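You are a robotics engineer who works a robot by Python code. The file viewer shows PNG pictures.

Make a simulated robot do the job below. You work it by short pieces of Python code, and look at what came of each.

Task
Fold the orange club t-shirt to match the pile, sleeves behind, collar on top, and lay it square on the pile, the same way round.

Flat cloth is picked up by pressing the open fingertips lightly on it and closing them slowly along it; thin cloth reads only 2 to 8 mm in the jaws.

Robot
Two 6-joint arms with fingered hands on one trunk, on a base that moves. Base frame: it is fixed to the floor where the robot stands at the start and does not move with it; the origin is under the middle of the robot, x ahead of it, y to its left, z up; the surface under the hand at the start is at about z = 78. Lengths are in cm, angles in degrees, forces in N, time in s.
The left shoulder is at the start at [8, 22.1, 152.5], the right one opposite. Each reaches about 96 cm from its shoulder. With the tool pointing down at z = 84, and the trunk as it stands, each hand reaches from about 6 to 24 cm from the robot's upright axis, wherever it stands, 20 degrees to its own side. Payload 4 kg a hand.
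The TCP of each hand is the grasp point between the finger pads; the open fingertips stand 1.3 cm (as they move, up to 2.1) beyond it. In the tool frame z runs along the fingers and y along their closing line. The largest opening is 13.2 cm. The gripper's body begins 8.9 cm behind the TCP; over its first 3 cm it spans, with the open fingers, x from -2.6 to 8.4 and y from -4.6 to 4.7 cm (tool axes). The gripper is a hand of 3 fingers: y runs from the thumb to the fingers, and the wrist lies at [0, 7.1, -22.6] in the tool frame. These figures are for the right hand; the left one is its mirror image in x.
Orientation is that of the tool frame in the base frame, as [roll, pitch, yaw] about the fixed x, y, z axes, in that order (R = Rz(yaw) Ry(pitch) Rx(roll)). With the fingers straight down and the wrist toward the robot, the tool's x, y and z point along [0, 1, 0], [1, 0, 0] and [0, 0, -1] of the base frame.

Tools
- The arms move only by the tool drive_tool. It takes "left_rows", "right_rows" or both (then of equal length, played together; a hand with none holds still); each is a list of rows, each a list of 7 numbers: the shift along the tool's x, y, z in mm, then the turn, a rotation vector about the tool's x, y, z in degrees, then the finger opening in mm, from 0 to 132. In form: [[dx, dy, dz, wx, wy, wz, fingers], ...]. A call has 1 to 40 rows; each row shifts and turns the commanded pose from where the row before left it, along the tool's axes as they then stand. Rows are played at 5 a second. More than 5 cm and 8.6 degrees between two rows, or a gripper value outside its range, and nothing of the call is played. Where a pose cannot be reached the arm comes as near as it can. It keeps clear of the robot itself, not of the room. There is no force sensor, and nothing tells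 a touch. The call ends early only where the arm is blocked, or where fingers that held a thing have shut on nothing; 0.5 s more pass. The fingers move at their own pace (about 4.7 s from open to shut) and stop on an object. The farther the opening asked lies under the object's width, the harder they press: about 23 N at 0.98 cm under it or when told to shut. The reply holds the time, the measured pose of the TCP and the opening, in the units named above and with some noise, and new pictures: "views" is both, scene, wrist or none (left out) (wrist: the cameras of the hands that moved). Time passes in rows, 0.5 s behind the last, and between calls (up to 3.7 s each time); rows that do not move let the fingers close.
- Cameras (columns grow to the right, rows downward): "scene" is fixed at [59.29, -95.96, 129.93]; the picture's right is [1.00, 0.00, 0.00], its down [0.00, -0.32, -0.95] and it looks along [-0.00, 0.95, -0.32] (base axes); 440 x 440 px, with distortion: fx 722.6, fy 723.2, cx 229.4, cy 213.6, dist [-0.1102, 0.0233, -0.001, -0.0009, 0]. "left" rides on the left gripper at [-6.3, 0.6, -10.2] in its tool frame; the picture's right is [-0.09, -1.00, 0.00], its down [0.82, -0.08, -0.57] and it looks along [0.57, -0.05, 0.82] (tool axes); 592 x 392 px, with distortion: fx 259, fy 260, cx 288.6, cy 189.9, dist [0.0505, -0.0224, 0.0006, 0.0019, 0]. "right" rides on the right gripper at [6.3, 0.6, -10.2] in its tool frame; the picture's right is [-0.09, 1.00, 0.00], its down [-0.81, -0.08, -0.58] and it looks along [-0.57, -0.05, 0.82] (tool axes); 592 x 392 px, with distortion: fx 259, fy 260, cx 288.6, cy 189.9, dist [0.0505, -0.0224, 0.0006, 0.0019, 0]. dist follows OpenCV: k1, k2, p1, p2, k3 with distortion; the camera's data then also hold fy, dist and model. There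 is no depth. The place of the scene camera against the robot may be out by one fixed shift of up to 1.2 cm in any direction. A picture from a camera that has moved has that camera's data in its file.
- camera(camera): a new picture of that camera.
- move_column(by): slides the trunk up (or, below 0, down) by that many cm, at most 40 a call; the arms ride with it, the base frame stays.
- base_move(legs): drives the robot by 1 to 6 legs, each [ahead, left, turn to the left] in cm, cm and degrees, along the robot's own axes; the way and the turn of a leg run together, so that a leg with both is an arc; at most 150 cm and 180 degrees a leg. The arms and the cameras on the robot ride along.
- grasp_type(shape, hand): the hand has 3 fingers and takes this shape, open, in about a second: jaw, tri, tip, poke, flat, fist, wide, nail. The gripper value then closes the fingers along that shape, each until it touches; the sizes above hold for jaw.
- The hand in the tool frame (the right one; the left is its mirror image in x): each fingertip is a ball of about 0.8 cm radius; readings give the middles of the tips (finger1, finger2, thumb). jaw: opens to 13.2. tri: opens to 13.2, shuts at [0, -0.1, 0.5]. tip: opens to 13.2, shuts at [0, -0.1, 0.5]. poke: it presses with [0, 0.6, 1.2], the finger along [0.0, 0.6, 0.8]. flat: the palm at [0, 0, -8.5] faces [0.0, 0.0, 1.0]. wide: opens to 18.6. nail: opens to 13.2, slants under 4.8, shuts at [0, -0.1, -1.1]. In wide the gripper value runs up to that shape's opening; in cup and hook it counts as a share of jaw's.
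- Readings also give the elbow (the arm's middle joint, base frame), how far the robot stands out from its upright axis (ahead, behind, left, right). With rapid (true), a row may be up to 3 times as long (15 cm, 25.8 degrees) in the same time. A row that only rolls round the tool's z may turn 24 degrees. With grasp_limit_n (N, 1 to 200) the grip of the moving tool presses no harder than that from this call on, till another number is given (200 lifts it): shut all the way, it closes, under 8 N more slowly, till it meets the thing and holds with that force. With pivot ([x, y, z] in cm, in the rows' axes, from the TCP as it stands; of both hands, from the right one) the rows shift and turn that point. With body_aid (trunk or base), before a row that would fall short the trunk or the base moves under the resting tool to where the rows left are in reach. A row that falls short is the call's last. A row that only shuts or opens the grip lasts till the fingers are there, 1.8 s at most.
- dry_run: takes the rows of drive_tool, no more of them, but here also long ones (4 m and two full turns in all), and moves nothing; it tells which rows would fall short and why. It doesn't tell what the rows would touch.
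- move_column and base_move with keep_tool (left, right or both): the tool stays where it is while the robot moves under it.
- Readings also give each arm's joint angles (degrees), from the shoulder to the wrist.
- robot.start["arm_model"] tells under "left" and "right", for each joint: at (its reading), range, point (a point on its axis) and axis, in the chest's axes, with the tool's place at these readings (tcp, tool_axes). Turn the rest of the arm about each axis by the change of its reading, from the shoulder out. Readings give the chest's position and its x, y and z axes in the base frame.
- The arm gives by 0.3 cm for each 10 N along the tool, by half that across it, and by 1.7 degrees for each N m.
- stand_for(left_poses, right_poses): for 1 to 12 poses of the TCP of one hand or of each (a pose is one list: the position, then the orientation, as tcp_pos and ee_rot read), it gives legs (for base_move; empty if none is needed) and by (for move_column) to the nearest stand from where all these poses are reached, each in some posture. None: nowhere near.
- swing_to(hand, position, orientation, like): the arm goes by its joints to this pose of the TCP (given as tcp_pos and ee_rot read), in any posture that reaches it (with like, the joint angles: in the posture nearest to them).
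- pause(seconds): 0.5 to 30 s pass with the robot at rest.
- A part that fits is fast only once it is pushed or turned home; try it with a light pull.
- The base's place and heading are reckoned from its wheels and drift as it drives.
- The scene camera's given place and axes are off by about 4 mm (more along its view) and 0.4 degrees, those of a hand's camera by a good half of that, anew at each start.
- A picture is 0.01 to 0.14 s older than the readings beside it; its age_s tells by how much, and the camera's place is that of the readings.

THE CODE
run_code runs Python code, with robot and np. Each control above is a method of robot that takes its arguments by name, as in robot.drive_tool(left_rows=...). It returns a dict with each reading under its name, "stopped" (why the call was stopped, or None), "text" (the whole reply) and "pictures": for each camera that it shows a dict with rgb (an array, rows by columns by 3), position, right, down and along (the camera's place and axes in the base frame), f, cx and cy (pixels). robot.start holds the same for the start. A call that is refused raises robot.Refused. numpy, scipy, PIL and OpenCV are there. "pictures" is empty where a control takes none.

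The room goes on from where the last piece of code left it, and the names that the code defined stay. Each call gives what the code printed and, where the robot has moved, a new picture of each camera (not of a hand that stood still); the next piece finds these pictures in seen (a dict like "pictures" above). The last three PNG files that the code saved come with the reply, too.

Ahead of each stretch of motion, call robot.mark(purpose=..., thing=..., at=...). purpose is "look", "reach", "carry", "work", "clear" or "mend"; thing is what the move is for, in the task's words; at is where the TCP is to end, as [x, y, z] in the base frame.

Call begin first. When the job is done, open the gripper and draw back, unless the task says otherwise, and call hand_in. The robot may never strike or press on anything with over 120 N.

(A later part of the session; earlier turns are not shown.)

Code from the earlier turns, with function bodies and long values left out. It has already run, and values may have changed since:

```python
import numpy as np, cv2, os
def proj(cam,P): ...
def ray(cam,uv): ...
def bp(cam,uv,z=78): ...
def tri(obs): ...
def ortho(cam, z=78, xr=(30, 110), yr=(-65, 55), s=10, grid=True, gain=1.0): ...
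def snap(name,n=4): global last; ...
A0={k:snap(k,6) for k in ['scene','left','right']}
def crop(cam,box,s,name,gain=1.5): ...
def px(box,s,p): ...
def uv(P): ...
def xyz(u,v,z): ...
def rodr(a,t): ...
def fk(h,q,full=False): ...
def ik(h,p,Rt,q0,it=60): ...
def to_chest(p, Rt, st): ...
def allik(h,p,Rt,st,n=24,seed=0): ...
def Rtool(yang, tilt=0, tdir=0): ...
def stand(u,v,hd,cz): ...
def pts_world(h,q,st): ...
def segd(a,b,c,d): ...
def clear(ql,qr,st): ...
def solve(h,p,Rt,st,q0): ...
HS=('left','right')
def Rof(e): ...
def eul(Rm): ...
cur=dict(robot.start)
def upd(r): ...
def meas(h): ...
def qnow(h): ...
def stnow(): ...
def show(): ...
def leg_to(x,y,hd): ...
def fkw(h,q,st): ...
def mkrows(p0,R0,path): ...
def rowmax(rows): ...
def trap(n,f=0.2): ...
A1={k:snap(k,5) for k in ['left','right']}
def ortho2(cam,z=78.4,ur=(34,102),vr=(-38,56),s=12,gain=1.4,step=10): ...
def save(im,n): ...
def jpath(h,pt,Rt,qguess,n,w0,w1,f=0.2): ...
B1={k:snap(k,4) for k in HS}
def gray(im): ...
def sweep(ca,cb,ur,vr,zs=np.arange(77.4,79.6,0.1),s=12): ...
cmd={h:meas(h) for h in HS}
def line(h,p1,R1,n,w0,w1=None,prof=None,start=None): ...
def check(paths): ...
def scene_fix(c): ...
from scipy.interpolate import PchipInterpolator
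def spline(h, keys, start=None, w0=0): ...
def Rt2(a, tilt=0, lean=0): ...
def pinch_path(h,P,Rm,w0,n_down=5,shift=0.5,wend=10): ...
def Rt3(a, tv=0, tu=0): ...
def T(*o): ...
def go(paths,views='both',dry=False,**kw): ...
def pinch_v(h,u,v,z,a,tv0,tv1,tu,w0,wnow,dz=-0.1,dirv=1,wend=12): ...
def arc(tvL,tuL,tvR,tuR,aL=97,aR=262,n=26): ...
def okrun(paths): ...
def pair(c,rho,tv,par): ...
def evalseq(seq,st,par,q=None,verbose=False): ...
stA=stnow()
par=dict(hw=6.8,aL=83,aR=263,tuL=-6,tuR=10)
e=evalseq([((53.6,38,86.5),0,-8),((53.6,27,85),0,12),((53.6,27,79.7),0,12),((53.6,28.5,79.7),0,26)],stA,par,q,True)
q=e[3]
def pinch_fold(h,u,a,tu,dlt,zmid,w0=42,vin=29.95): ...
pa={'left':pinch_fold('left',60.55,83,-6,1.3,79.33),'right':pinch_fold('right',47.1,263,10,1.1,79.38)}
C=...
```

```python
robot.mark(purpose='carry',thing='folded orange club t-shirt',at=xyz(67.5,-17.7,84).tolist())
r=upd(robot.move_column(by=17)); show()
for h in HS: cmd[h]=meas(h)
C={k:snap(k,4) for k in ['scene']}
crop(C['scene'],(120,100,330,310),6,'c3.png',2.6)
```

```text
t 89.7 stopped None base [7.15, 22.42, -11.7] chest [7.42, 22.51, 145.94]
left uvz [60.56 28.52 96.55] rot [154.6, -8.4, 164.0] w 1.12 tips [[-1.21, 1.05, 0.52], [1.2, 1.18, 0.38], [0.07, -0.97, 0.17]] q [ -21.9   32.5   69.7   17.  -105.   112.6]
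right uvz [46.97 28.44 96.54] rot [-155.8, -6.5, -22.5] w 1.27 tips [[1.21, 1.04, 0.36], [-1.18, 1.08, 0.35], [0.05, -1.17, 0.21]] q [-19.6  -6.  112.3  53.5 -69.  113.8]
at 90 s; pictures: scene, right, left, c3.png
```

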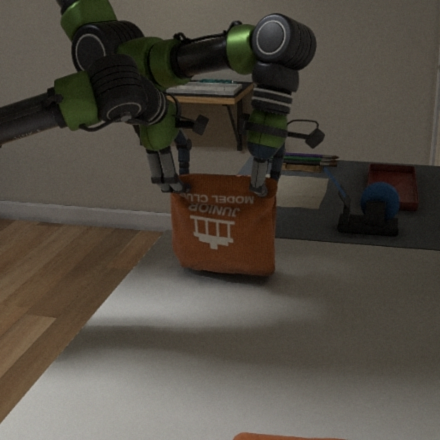

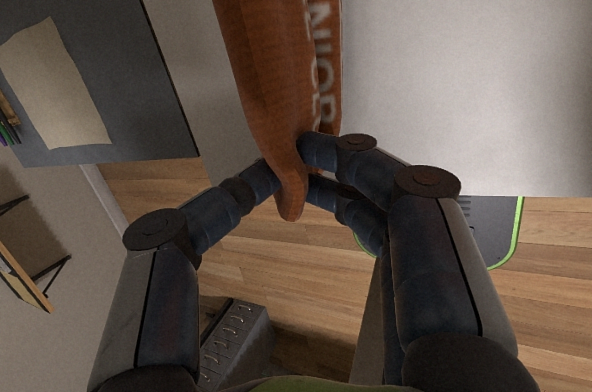

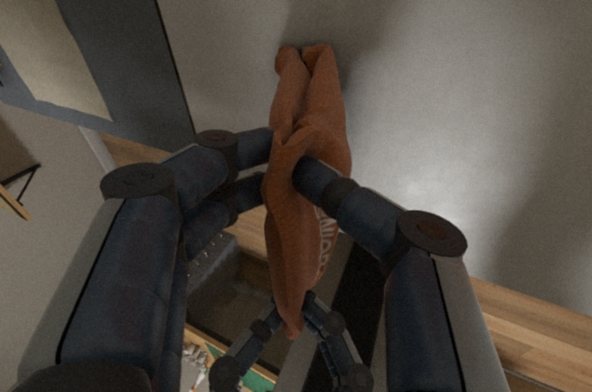

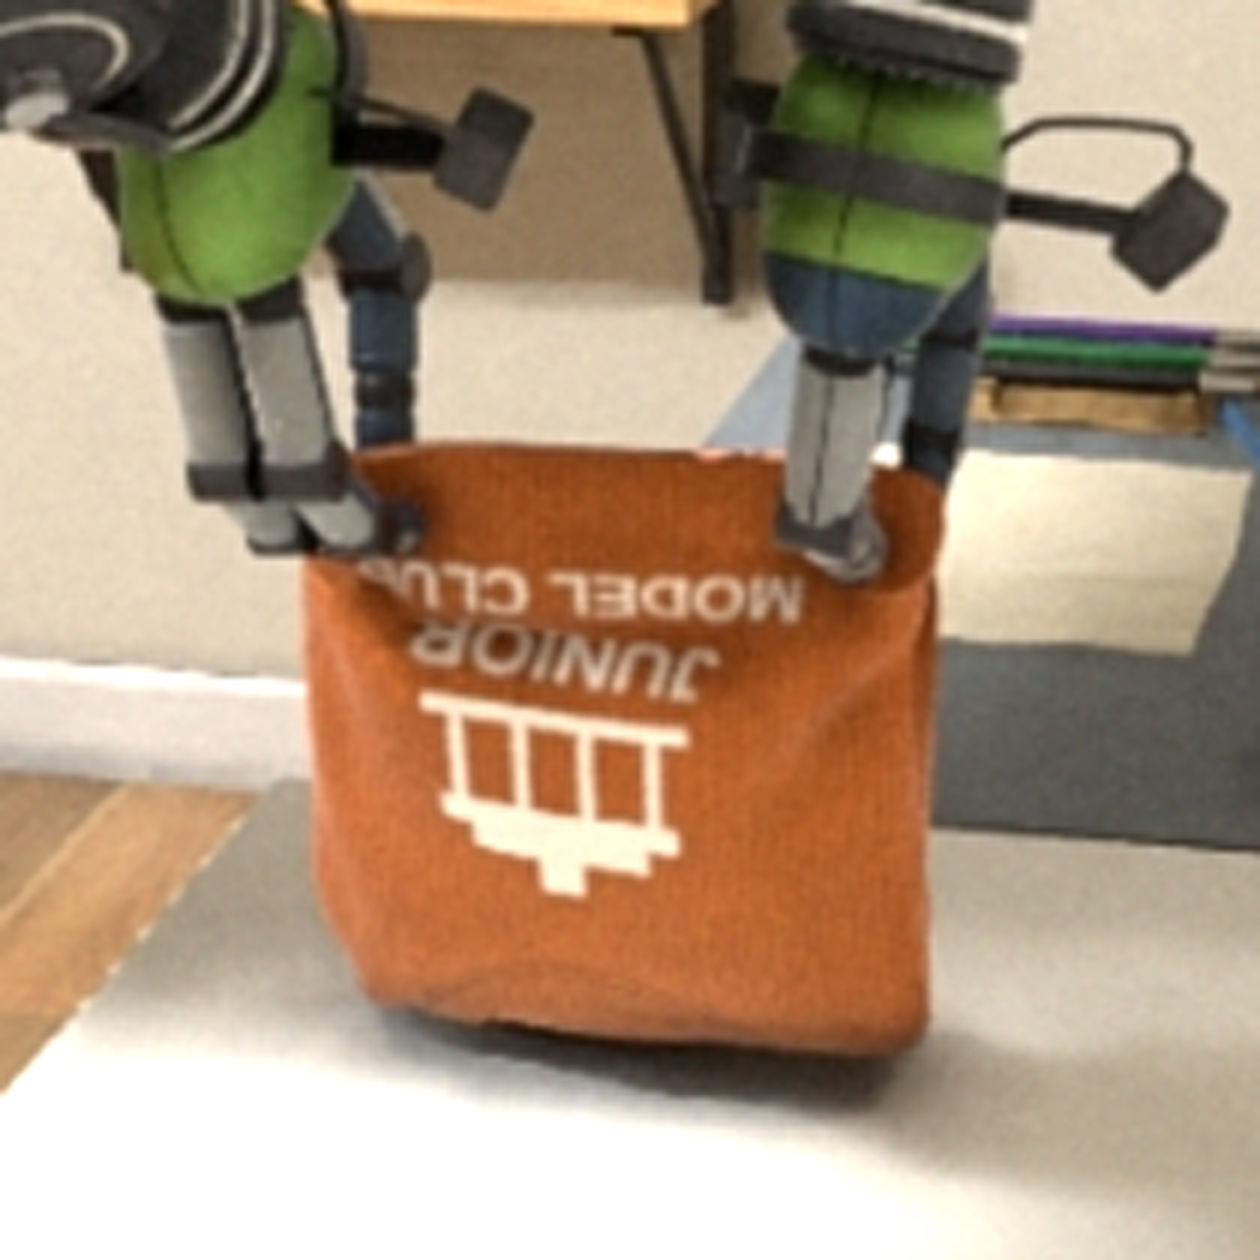

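```python
par=dict(hw=6.8,aL=83,aR=263,tuL=-6,tuR=10)
def pairpath(k0,keys,w=0):
    ts=[0]+[k[0] for k in keys]; X=np.array([k0]+[k[1] for k in keys],float)
    f=PchipInterpolator([-1]+ts+[ts[-1]+1],np.vstack([X[0],X,X[-1]]))
    out={h:[] for h in HS}
    for t in range(1,ts[-1]+1):
        x=f(t); P=pair(x[:3],x[3],x[4],par)
        for h in HS: out[h].append((P[h][0],P[h][1],w))
    return out
k0=(53.77,28.5,96.55,0,25.5)
pa=pairpath(k0,[(5,(55,29.5,103,0,10)),(9,(58,30,106,8,-4)),(13,(62,31,106.5,25,-17)),(17,(67,32,106.5,48,-28)),(21,(72,33.5,106.5,70,-36)),(27,(77,35,106.5,90,-40))])
check(pa)
if okrun(pa):
    r=go(pa)
    C={k:snap(k,4) for k in ['scene','left','right']}
    crop(C['scene'],(270,80,440,290),6,'c3.png',2.6)
```

```text
ikerr {'left': 0.02, 'right': 0.01} margin {'left': 3.5, 'right': 1.8} maxdq {'left': 6.5, 'right': 7.8} clear 2.9 qend {'left': [-1.0, 15.0, 95.0, 17.0, -31.0, 164.0], 'right': [-20.0, 42.0, 66.0, 12.0, -104.0, 23.0]}
rows 27 {'left': (17.3, 6.6), 'right': (19.1, 6.6)}
t 96.5 stopped None base [7.15, 22.42, -11.7] chest [7.61, 22.61, 145.94]
left uvz [ 76.99  41.88 106.59] rot [-139.7, 0.1, -111.5] w 1.08 tips [[-1.27, 1.07, 0.36], [1.18, 1.21, 0.35], [0.07, -0.97, 0.17]] q [ -1.8  15.6  95.2  15.5 -31.3 165.2]
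right uvz [ 77.    28.2  106.67] rot [140.7, -12.2, 78.5] w 1.18 tips [[1.21, 1.04, 0.36], [-1.18, 1.08, 0.35], [0.05, -1.17, 0.21]] q [ -19.9   42.    67.3   12.2 -105.3   23.3]
left meas-cmd [-0.01  0.08  0.09] [0.2 0.  0.1]
right meas-cmd [0.   0.   0.17] [ 0.1  0.2 -0.1]
at 97 s; pictures: scene, right, left, c3.png
```

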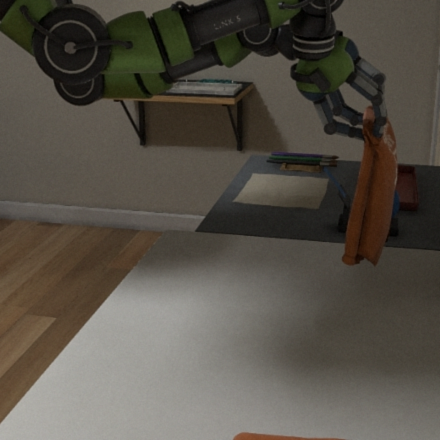

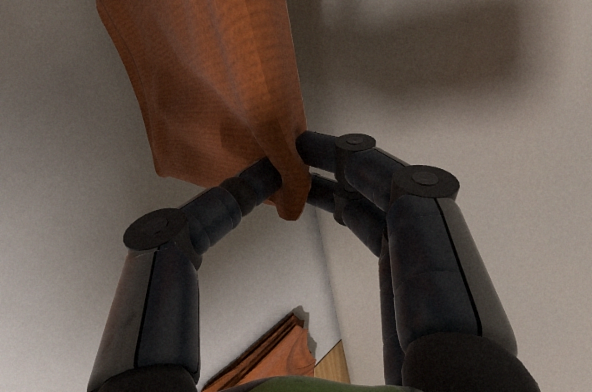

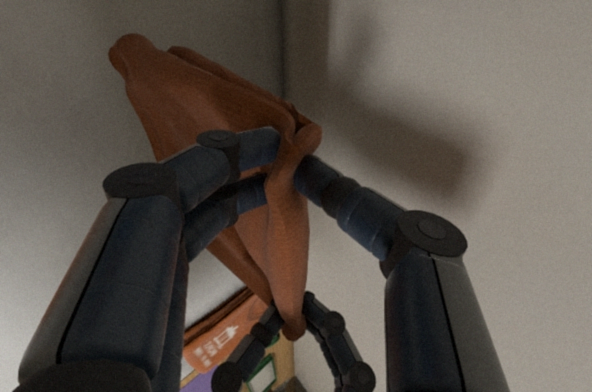

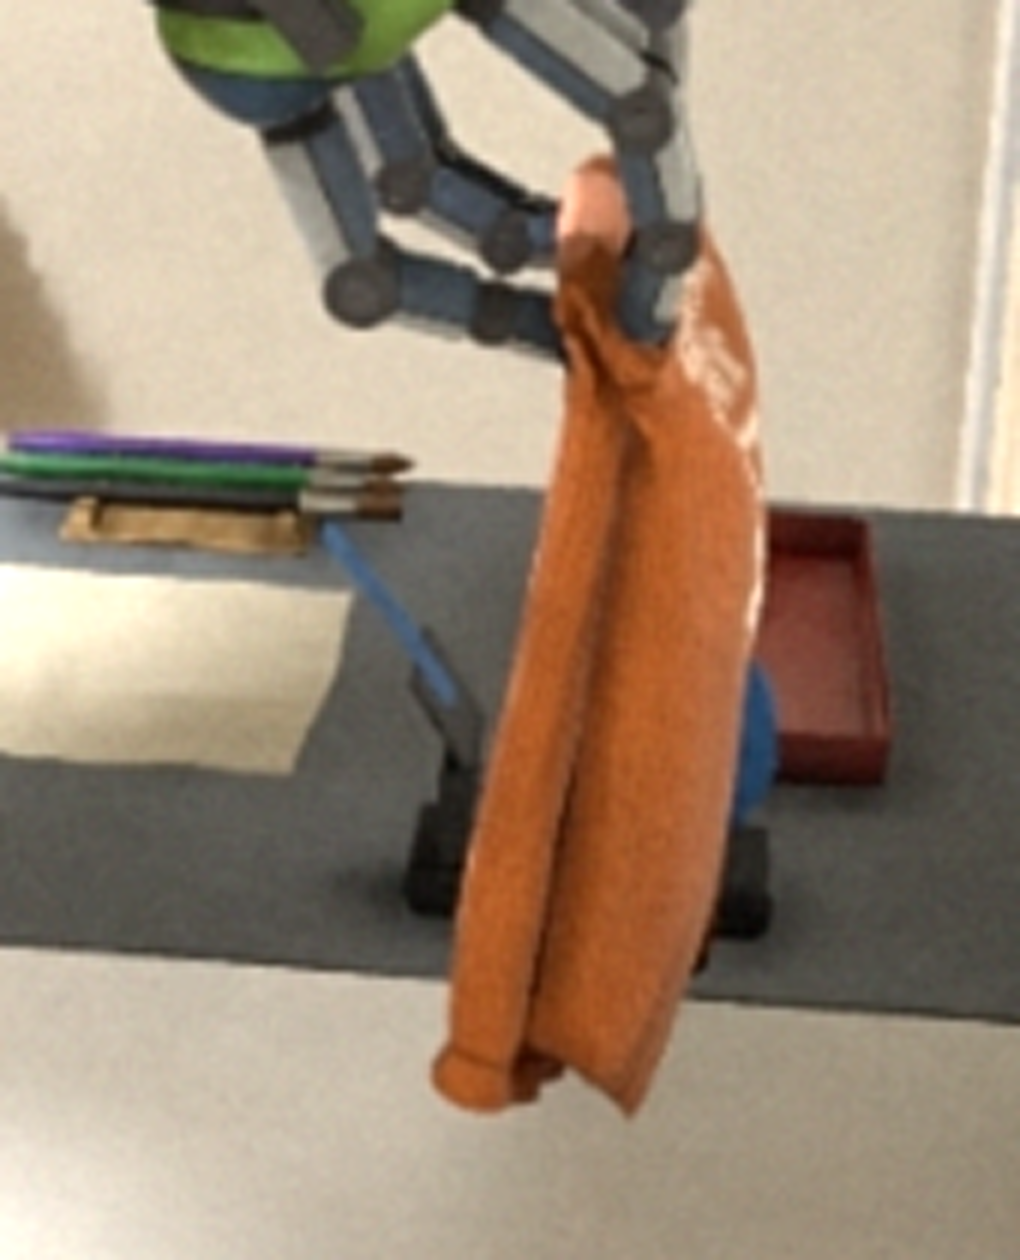

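```python
Sc=scene_fix(C['scene'])
print('hem right corner',T((Sc,px((270,80),6,(450,1090))),(C['right'],(158,175))))
print('collar tip',uv(bp(Sc,px((270,80),6,(632,1115)),84)),uv(bp(Sc,px((270,80),6,(632,1115)),83)))
print('neighbour front',uv(bp(A1['right'],[(172,300),(215,385)],77.5)))
save(np.hstack([ortho2(A0['right'],0,(-50,60),(-130,10),4,1.5,20),ortho2(A1['right'],0,(-50,60),(-130,10),4,1.5,20)]),'c1.png')
save(np.hstack([ortho2(C['left'],0,(-50,60),(-130,10),4,2,20),ortho2(B1['left'],0,(-50,60),(-130,10),4,2,20)]),'c2.png')
```

```text
hem right corner (array([74.3, 25.5, 86. ]), [[-0.1, 0.0], [0.2, -0.1]])
collar tip [[79.1  29.49 84.  ]] [[79.09 31.9  83.  ]]
neighbour front [[ 41.23 -37.35  77.5 ]
 [ 39.87 -79.18  77.5 ]]
at 97 s; pictures: c1.png, c2.png
```

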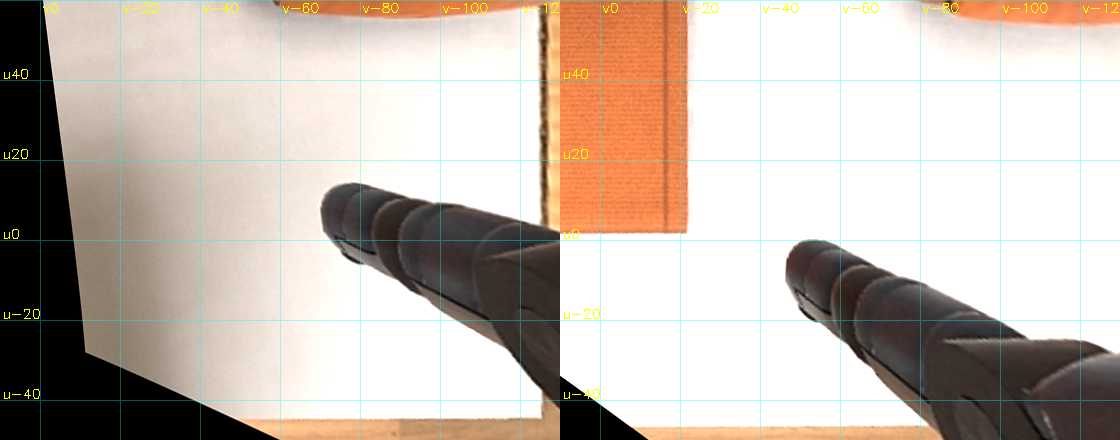

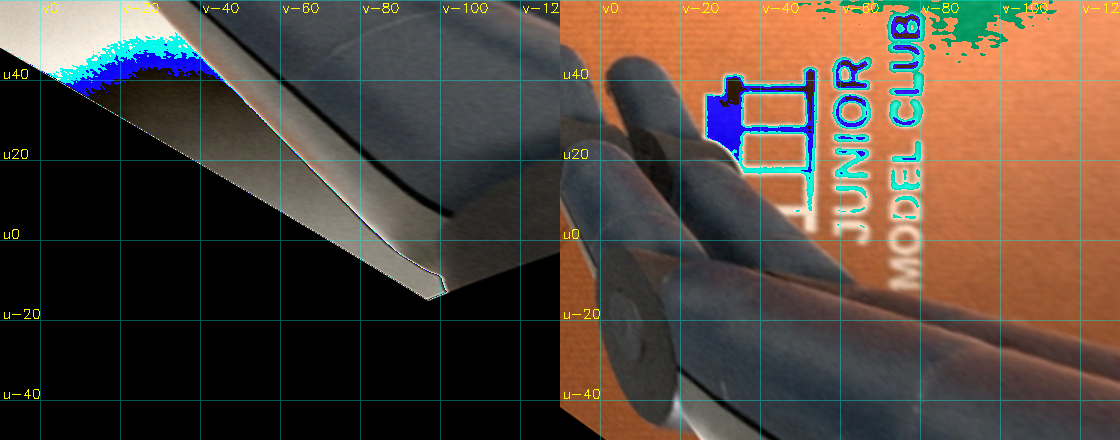

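```python
b=cur['robot x, y, heading']; d=xyz(2.0,-59.5,0)
leg=leg_to(b[0]+d[0],b[1]+d[1],b[2]); print(leg)
robot.mark(purpose='carry',thing='folded orange club t-shirt',at=xyz(67.5,-17.7,84).tolist())
r=upd(robot.base_move(legs=[leg])); show()
for h in HS: cmd[h]=meas(h)
C={k:snap(k,4) for k in ['scene','left','right']}
save(np.hstack([ortho2(C['left'],81,(58,96),(-40,-8),20,2.0,5),ortho2(C['right'],81,(58,96),(-40,-8),20,2.0,5)]),'c2.png')
```

```text
[1.2729391896236957, -59.519993496467386, 0.0]
t 100.5 stopped None base [-3.48, -35.45, -12.1] chest [-3.11, -35.21, 145.94]
left uvz [ 79.02 -17.2  106.58] rot [-139.7, -0.2, -111.8] w 1.08 tips [[-1.26, 1.0, 0.46], [1.18, 1.21, 0.35], [0.07, -0.97, 0.17]] q [ -1.7  15.6  95.2  15.6 -31.4 165.3]
right uvz [ 78.96 -30.91 106.62] rot [140.9, -12.1, 78.3] w 1.18 tips [[1.21, 1.04, 0.36], [-1.18, 1.08, 0.35], [0.05, -1.17, 0.21]] q [ -19.9   41.9   67.3   12.2 -105.3   23.3]
at 102 s; pictures: scene, right, left, c2.png
```

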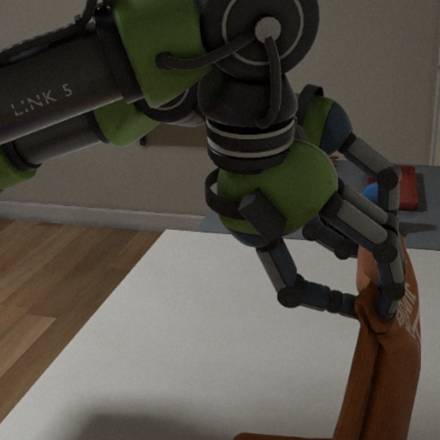

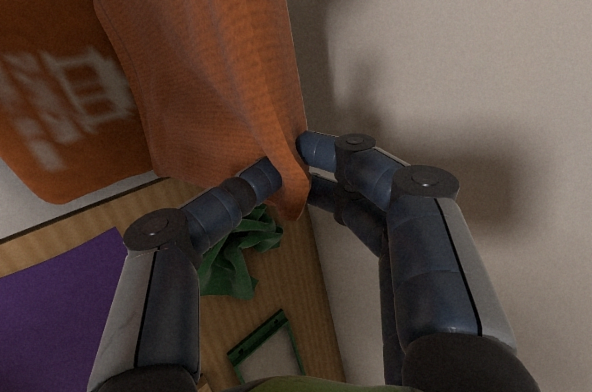

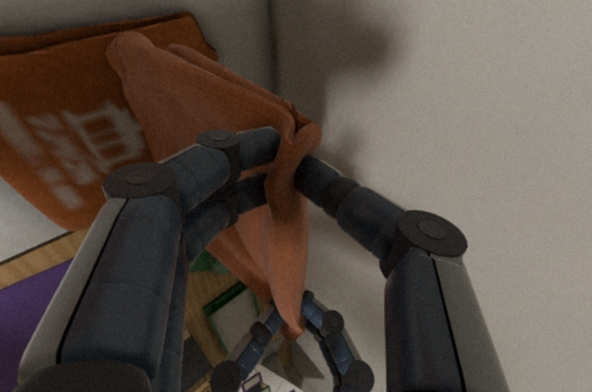

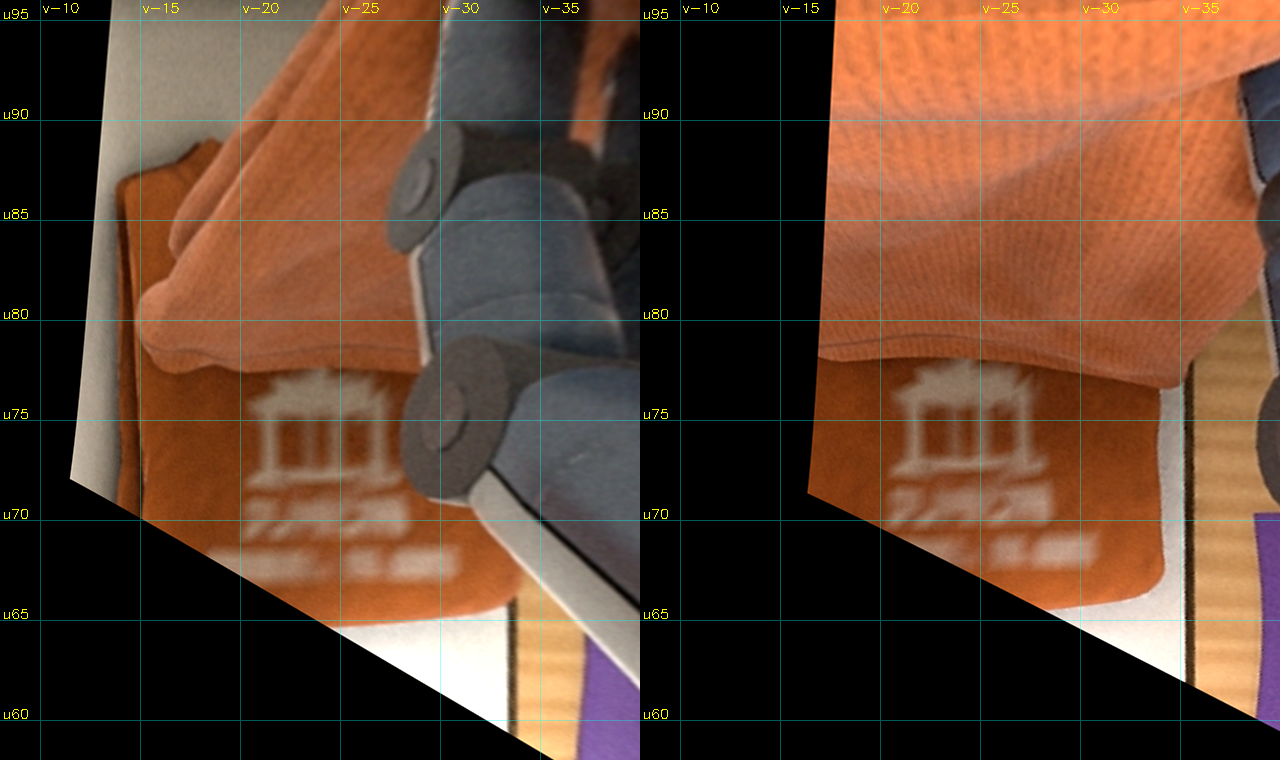

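```python
st=stnow(); print(uv(np.array([st[0],st[1],0])))
q0={h:qnow(h) for h in HS}
for cz in (146,140,135,130):
    for tilt in (45,52,58):
        best=None
        for uu in (88,89,90,91,92,93):
            e=evalseq([((82,-24.35,106),90,-(40+tilt)/2),((uu,-24.35,103.5),90,-tilt)],st[:3]+(cz,),par,q0)
            if e[0]<0.05 and e[3]['right'][2]>12: best=(uu,e[1],e[2],e[3]['left'].round(0),e[3]['right'].round(0))
        print(cz,tilt,best)
```

```text
[  4.21 -35.37   0.  ]
146 45 (88, 7.3, 3.7, array([ -1.,  27.,  69.,  36., -13., 143.]), array([-18.,  61.,  24.,  11., -77.,  15.]))
146 52 (90, 6.9, 3.7, array([ -1.,  29.,  62., 100.,  -8.,  78.]), array([-18.,  60.,  23.,   9., -69.,  14.]))
146 58 (91, 8.4, 3.7, array([ -1.,  30.,  56., 146., -15.,  31.]), array([-18.,  56.,  27.,   7., -64.,  14.]))
140 45 (90, 5.2, 3.7, array([ -1.,  31.,  72.,  24., -20., 156.]), array([-18.,  68.,  19.,  10., -79.,  15.]))
140 52 (92, 6.1, 3.7, array([ -1.,  32.,  66.,  52., -10., 127.]), array([-18.,  66.,  20.,   9., -72.,  14.]))
140 58 (93, 8.6, 3.7, array([ -1.,  33.,  61., 116.,  -9.,  62.]), array([-18.,  61.,  28.,   7., -69.,  14.]))
135 45 (91, 2.4, 3.7, array([ -1.,  34.,  75.,  19., -26., 162.]), array([-17.,  72.,  19.,  10., -84.,  16.]))
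135 52 (93, 4.2, 3.7, array([ -1.,  35.,  70.,  33., -15., 147.]), array([-17.,  69.,  22.,   8., -77.,  15.]))
135 58 (93, 6.1, 3.7, array([ -1.,  33.,  69.,  63.,  -9., 116.]), array([-18.,  60.,  38.,   6., -78.,  15.]))
130 45 None
130 52 (93, 0.0, 3.7, array([ -1.,  37.,  75.,  23., -21., 157.]), array([-17.,  69.,  31.,   8., -86.,  16.]))
130 58 (93, 1.7, 3.7, array([ -1.,  35.,  75.,  35., -14., 144.]), array([-18.,  62.,  43.,   6., -85.,  16.]))
at 102 s; pictures: none, as the robot has not moved
```

```python
robot.mark(purpose='carry',thing='folded orange club t-shirt',at=xyz(67.5,-17.5,84).tolist())
pa=pairpath((79,-24.05,106.6,90,-40),[(8,(87,-24.35,106.3,90,-45))])
check(pa)
print(evalseq([((87,-24.35,106.3),90,-45),((90.7,-24.35,105),90,-47)],st[:3]+(136,),par,q0,True)[:3])
if okrun(pa):
    r=go(pa,views='none')
    r=upd(robot.move_column(by=-10,keep_tool='both')); show()
    for h in HS: cmd[h]=meas(h)
    if not r['stopped']:
        pa=pairpath((87,-24.35,106.3,90,-45),[(5,(90.7,-24.35,105,90,-47))])
        check(pa)
        if okrun(pa):
            r=go(pa)
            C={k:snap(k,4) for k in ['left','right']}
            save(np.hstack([ortho2(C['left'],82,(58,99),(-40,-8),20,2.0,5),ortho2(C['right'],82,(58,99),(-40,-8),20,2.0,5)]),'c2.png')
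```

```text
ikerr {'left': 0.01, 'right': 0.02} margin {'left': 7.2, 'right': 11.0} maxdq {'left': 3.5, 'right': 4.9} clear 3.7 qend {'left': [-1.0, 25.0, 76.0, 26.0, -18.0, 154.0], 'right': [-18.0, 55.0, 40.0, 10.0, -87.0, 17.0]}
[ 87.  -24.4 106.3] 90 -45 [ -1.  29.  87.  15. -32. 166.] [ -18.   58.   51.   10. -101.   20.] 3.7
[ 90.7 -24.4 105. ] 90 -47 [ -1.  33.  77.  20. -24. 160.] [-18.  66.  32.  10. -88.  17.] 3.7
(0.01, 6.1, 3.7)
rows 8 {'left': (14.7, 0.9), 'right': (14.7, 0.9)}
t 104.1 stopped None base [-3.48, -35.46, -12.1] chest [-3.07, -35.4, 145.94]
left uvz [ 87.   -17.71 106.29] rot [-134.5, 0.9, -111.7] w 1.08 tips [[-1.26, 1.0, 0.46], [1.18, 1.21, 0.35], [0.07, -0.97, 0.17]] q [ -2.   25.7  76.5  25.3 -18.2 154.3]
right uvz [ 86.99 -31.3  106.31] rot [135.4, -12.2, 79.7] w 1.18 tips [[1.21, 1.04, 0.36], [-1.18, 1.08, 0.35], [0.05, -1.17, 0.21]] q [-17.8  54.2  42.3  10.4 -88.3  17.2]
left meas-cmd [ 0.   -0.16 -0.01] [ 0.1 -0.2 -0.1]
right meas-cmd [-0.01 -0.15  0.01] [ 0.2 -0.   0. ]
t 106.6 stopped None base [-3.48, -35.46, -12.1] chest [-3.08, -35.41, 135.94]
left uvz [ 87.   -17.69 106.4 ] rot [-134.5, 0.9, -111.6] w 1.08 tips [[-1.26, 1.0, 0.46], [1.18, 1.21, 0.35], [0.07, -0.97, 0.17]] q [ -2.   29.5  87.8  14.3 -32.4 166.3]
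right uvz [ 87.03 -31.31 106.34] rot [135.4, -12.2, 79.6] w 1.18 tips [[1.21, 1.04, 0.36], [-1.18, 1.08, 0.35], [0.05, -1.17, 0.21]] q [ -17.8   57.4   52.8   10.6 -101.8   19.7]
ikerr {'left': 0.02, 'right': 0.0} margin {'left': 6.5, 'right': 15.1} maxdq {'left': 3.1, 'right': 5.5} clear 3.7 qend {'left': [-1.0, 33.0, 77.0, 20.0, -24.0, 160.0], 'right': [-18.0, 66.0, 32.0, 10.0, -88.0, 17.0]}
rows 5 {'left': (11.6, 0.6), 'right': (11.6, 0.6)}
t 108.9 stopped None base [-3.48, -35.46, -12.1] chest [-3.06, -35.41, 135.94]
left uvz [ 90.71 -17.52 104.87] rot [-133.1, 1.0, -111.7] w 1.08 tips [[-1.26, 1.0, 0.46], [1.18, 1.21, 0.35], [0.07, -0.97, 0.17]] q [ -1.7  33.7  76.9  19.5 -24.8 160.7]
right uvz [ 90.67 -31.08 104.98] rot [133.1, -11.7, 80.1] w 1.18 tips [[1.21, 1.04, 0.36], [-1.18, 1.08, 0.35], [0.05, -1.17, 0.21]] q [-17.4  64.6  35.4   9.4 -89.9  16.9]
left meas-cmd [ 0.01  0.03 -0.13] [ 0.1  0.4 -0.1]
right meas-cmd [-0.03  0.07 -0.02] [-0.3 -0.2 -0.1]
at 109 s; pictures: scene, right, left, c2.png
```

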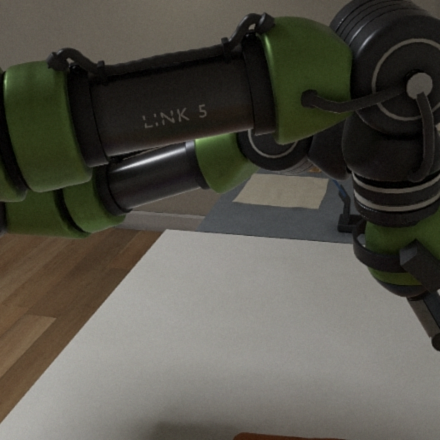

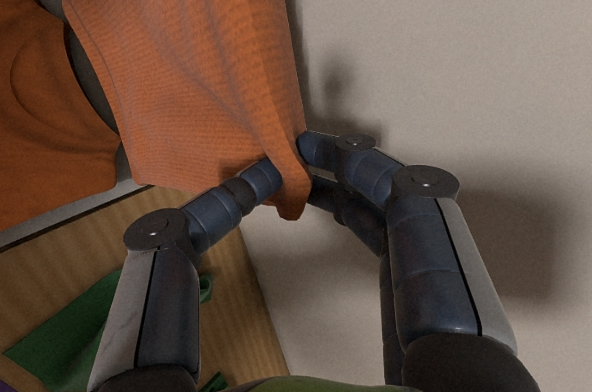

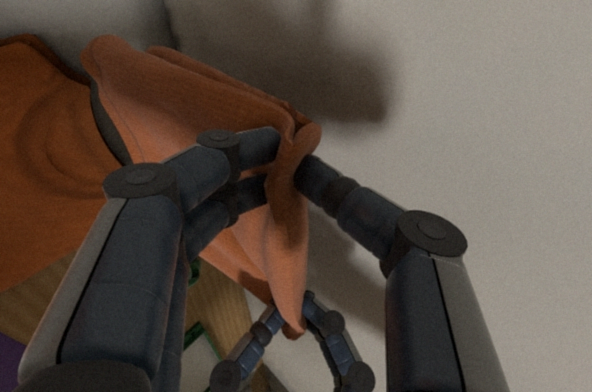

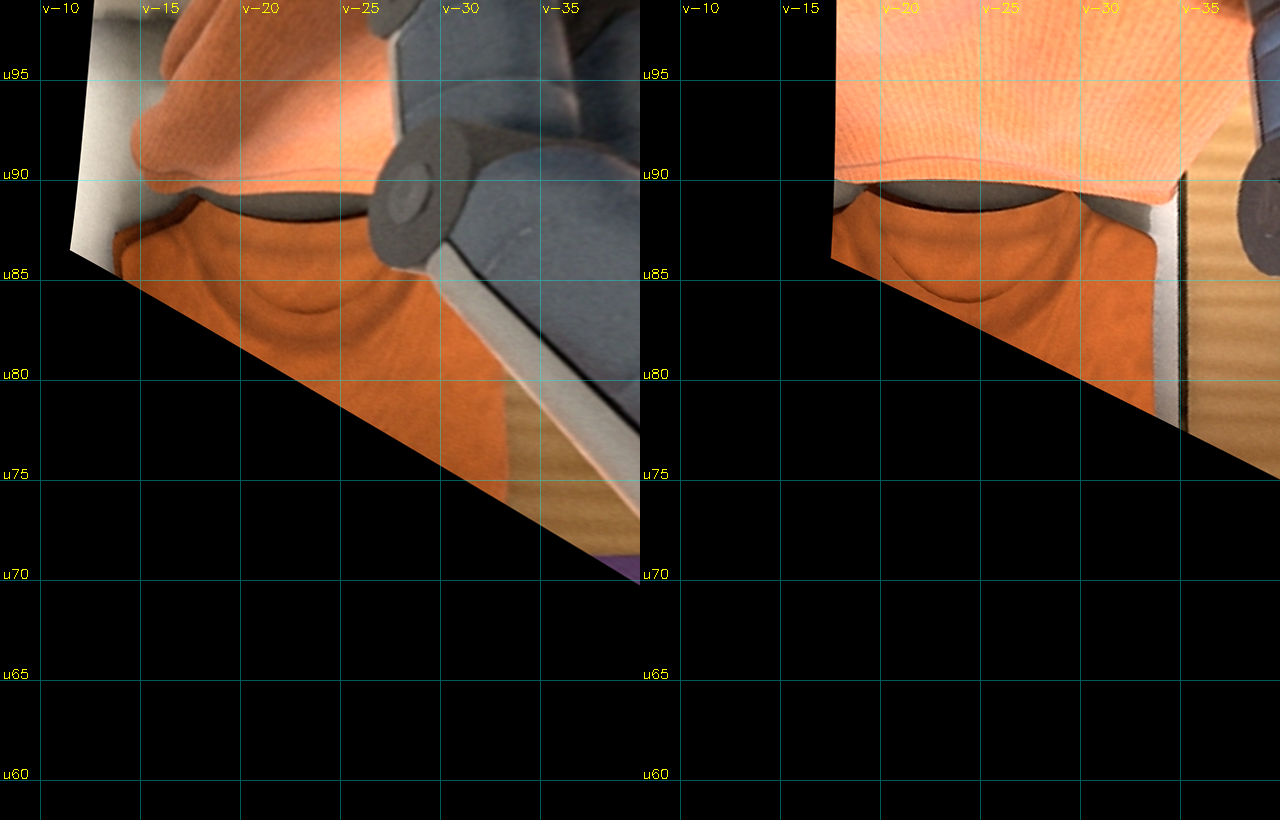

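```python
pa=pairpath((90.7,-24.3,104.95,90,-47),[(3,(89.6,-24.3,102.6,90,-47)),(7,(84.3,-24.3,99.0,90,-46)),(12,(77.7,-24.3,94.0,90,-44)),(17,(71.5,-24.3,88.3,90,-42)),(22,(67.6,-24.3,83.9,90,-40))])
check(pa)
if okrun(pa):
    r=go(pa)
    C={k:snap(k,5) for k in ['scene','left','right']}
    save(np.hstack([ortho2(C['left'],83,(58,99),(-40,-8),20,2.0,5),ortho2(C['right'],83,(58,99),(-40,-8),20,2.0,5)]),'c2.png')
    crop(C['scene'],(200,300,440,440),5,'c3.png',2.4)
```

```text
ikerr {'left': 0.02, 'right': 0.02} margin {'left': 12.0, 'right': 14.8} maxdq {'left': 2.8, 'right': 5.8} clear 3.7 qend {'left': [-2.0, -4.0, 97.0, 30.0, -15.0, 150.0], 'right': [-25.0, 20.0, 81.0, 11.0, -97.0, 26.0]}
rows 22 {'left': (18.1, 0.5), 'right': (18.1, 0.5)}
t 114.4 stopped None base [-3.48, -35.46, -12.1] chest [-3.33, -35.37, 135.95]
left uvz [ 67.55 -17.56  83.97] rot [-139.9, 0.0, -111.8] w 0.99 tips [[-1.2, 0.97, 0.35], [1.18, 1.21, 0.35], [0.07, -0.97, 0.17]] q [ -2.4  -3.6  97.3  28.7 -15.5 150.9]
right uvz [ 67.46 -31.16  83.95] rot [140.3, -12.0, 78.8] w 1.18 tips [[1.21, 1.04, 0.36], [-1.18, 1.08, 0.35], [0.05, -1.17, 0.21]] q [-24.3  20.3  81.7  11.2 -97.   25.4]
left meas-cmd [-0.05 -0.06  0.07] [ 0.2  0.2 -0.2]
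right meas-cmd [-0.14 -0.06  0.05] [-0.2 -0.2  0.1]
at 114 s; pictures: scene, right, left, c2.png, c3.png
```

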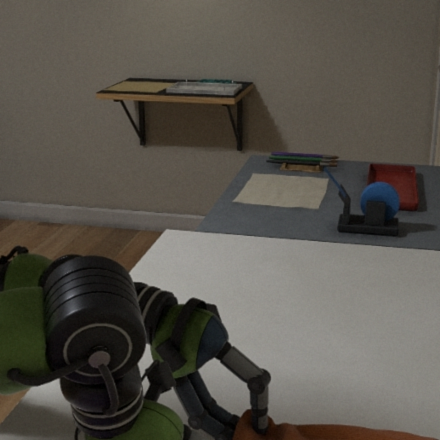

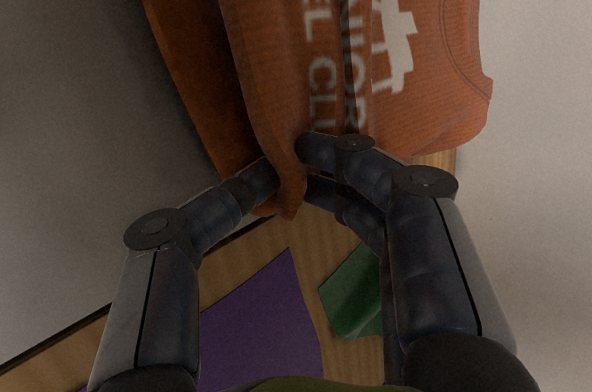

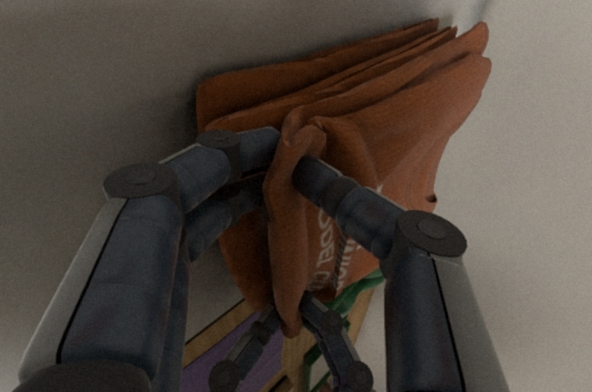

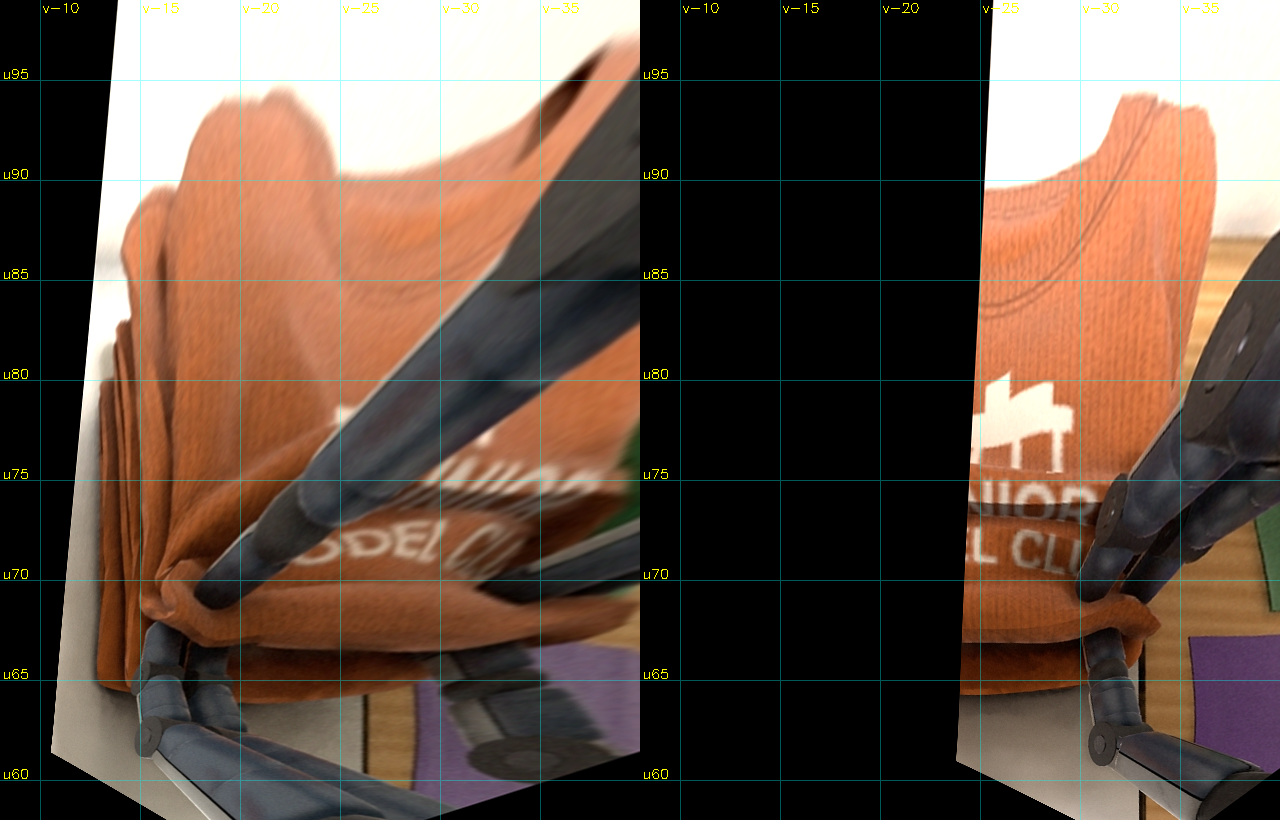

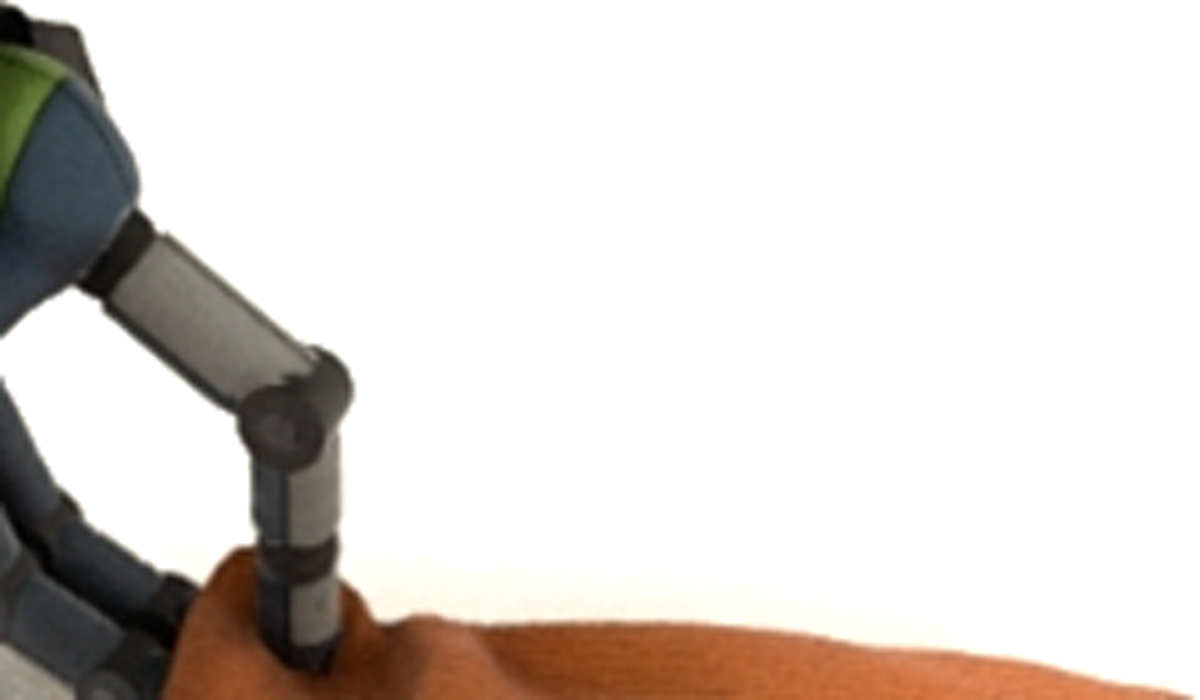

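```python
crop(C['left'],(180,5,510,345),4,'c1.png',2.4)
crop(C['right'],(200,0,510,240),4,'c2.png',2.2)
```

```text
at 114 s; pictures: c1.png, c2.png
```

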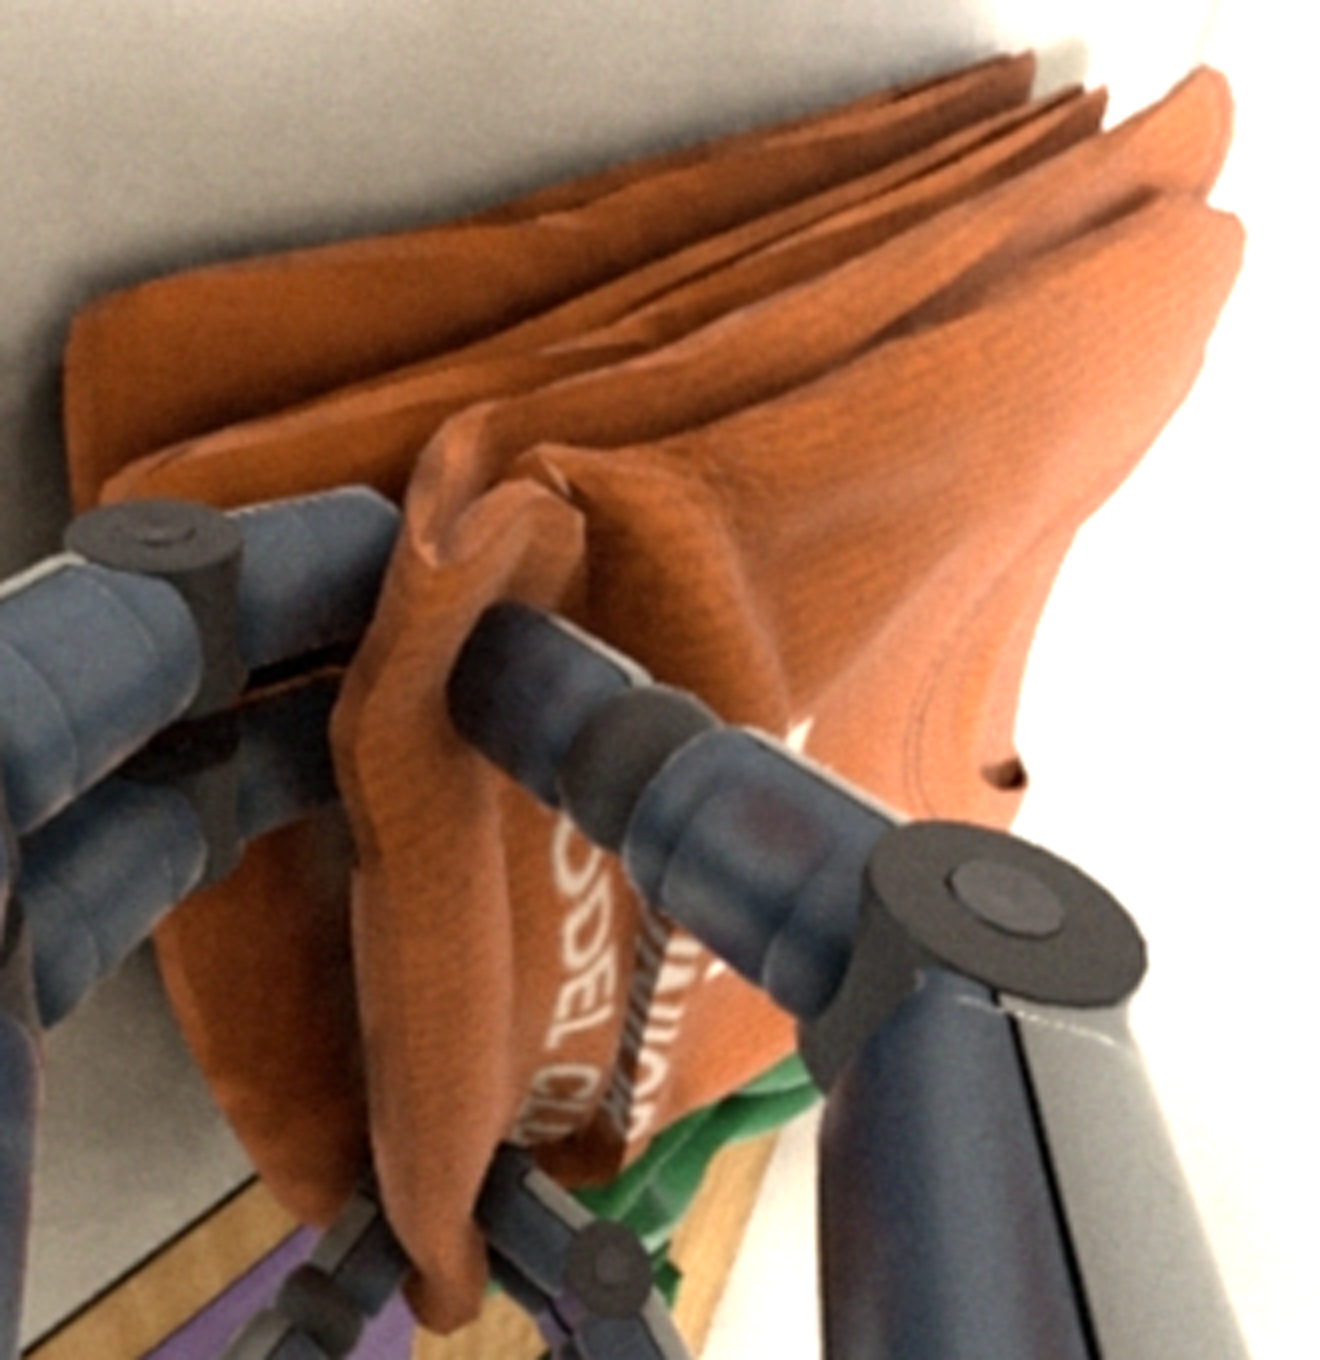

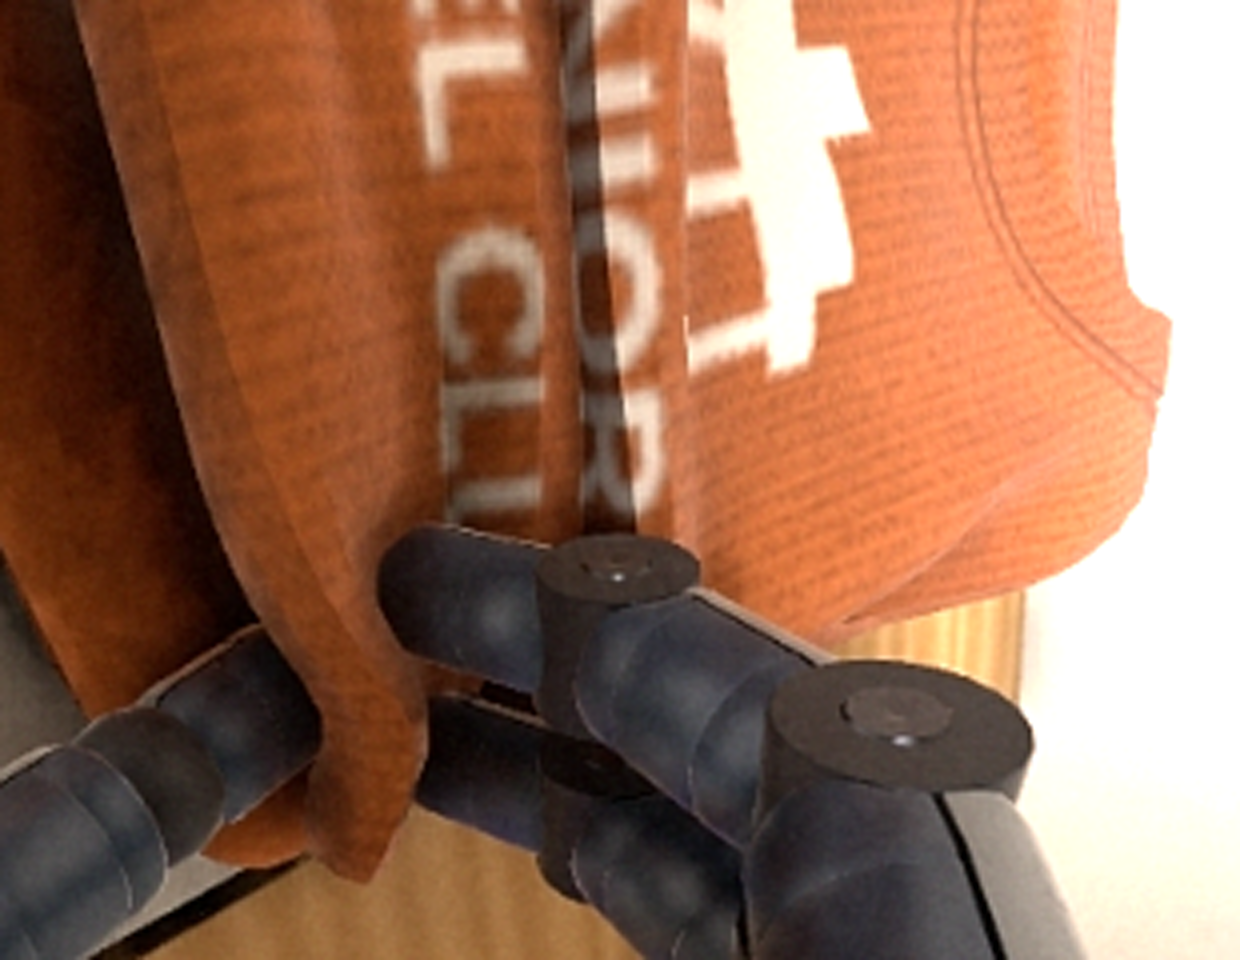

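```python
Lp=lambda p:(C['left'],px((180,5),4,p)); Rp=lambda p:(C['right'],px((200,0),4,p))
print('right collar tip',T(Lp((1025,772)),Rp((1170,322))))
print('L of MODEL',T(Lp((553,1035)),Rp((432,165))))
print('logo top',T(Lp((810,718)),Rp((848,47))))
for z in (80.5,81,82,83,84,85): print(z,[uv(bp(C['left'],px((180,5),4,p),z))[0,:2].round(1).tolist() for p in [(1107,90),(1210,68),(1232,120),(1243,225),(100,495),(800,290),(600,365)]])
print(uv(bp(C['left'],px((180,5),4,(1030,52)),79.3)),uv(bp(C['left'],px((180,5),4,(72,320)),79)))
```

```text
right collar tip (array([ 88.3, -31.2,  84.8]), [[0.2, 0.1], [-0.3, 0.0]])
L of MODEL (array([ 69.5, -26. ,  84.5]), [[0.5, 0.0], [-0.9, 0.3]])
logo top (array([ 79.4, -25.4,  82.9]), [[3.2, 0.5], [-4.8, 1.7]])
80.5 [[89.0, -15.0], [94.3, -15.3], [97.2, -16.8], [101.8, -20.3], [65.5, -15.7], [79.0, -16.6], [73.9, -16.5]]
81 [[87.8, -14.8], [92.8, -15.1], [95.6, -16.5], [100.0, -19.8], [65.4, -15.5], [78.2, -16.4], [73.3, -16.2]]
82 [[85.3, -14.4], [89.8, -14.6], [92.3, -15.9], [96.3, -18.9], [65.0, -15.0], [76.6, -15.8], [72.2, -15.7]]
83 [[82.7, -13.9], [86.8, -14.1], [89.0, -15.3], [92.6, -17.9], [64.7, -14.4], [75.0, -15.2], [71.1, -15.1]]
84 [[80.2, -13.5], [83.8, -13.7], [85.8, -14.7], [88.9, -17.0], [64.3, -13.9], [73.4, -14.6], [69.9, -14.5]]
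85 [[77.7, -13.0], [80.8, -13.2], [82.5, -14.1], [85.2, -16.1], [63.9, -13.4], [71.8, -14.0], [68.8, -13.9]]
[[ 87.66 -14.29  79.3 ]] [[ 66.31 -14.35  79.  ]]
at 114 s; pictures: none, as the robot has not moved
```

```python
pa={}
for h in HS:
    Rm=cmd[h][1]; v=uv(cmd[h][0])[1]
    pa[h]=spline(h,[(2,(66.9,v,83.8),Rm,0),(3,(66.9,v,83.8),Rm,17),(6,(66.5,v,84.1),Rm,31),(11,(61.5,v,84.2),Rm,38),(17,(58,v,91),Rm,50)])
check(pa)
if okrun(pa):
    robot.mark(purpose='clear',thing='folded orange club t-shirt',at=pa['left'][-1][0].tolist())
    r=go(pa)
    C={k:snap(k,5) for k in ['scene','left','right']}
    save(np.hstack([ortho2(C['left'],83.5,(58,99),(-40,-8),20,2.0,5),ortho2(C['right'],83.5,(58,99),(-40,-8),20,2.0,5)]),'c2.png')
    crop(C['scene'],(200,340,440,440),5,'c3.png',2.0)
```

```text
ikerr {'left': 0.02, 'right': 0.01} margin {'left': 8.5, 'right': 3.2} maxdq {'left': 3.6, 'right': 3.3} clear 3.7 qend {'left': [-3.0, -19.0, 122.0, 17.0, -24.0, 163.0], 'right': [-30.0, 10.0, 107.0, 12.0, -112.0, 34.0]}
rows 17 {'left': (17.9, 0.0), 'right': (17.9, 0.0)}
t 119.9 stopped None base [-3.48, -35.46, -12.1] chest [-3.4, -35.35, 135.94]
left uvz [ 57.94 -17.52  91.01] rot [-139.9, -0.1, -111.8] w 4.84 tips [[-1.16, 3.22, 0.5], [1.2, 3.26, 0.51], [-0.01, -3.42, 0.43]] q [ -3.1 -17.7 121.9  16.  -25.  164.3]
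right uvz [ 57.96 -31.07  90.94] rot [140.4, -12.1, 78.8] w 4.99 tips [[1.22, 3.27, 0.49], [-1.22, 3.19, 0.55], [0.02, -3.39, 0.43]] q [ -29.8   10.4  107.6   11.5 -111.8   33.9]
left meas-cmd [-0.06 -0.02  0.01] [ 0.1  0.3 -0.2]
right meas-cmd [-0.04  0.03 -0.06] [-0.1 -0.1  0.2]
at 120 s; pictures: scene, right, left, c2.png, c3.png
```

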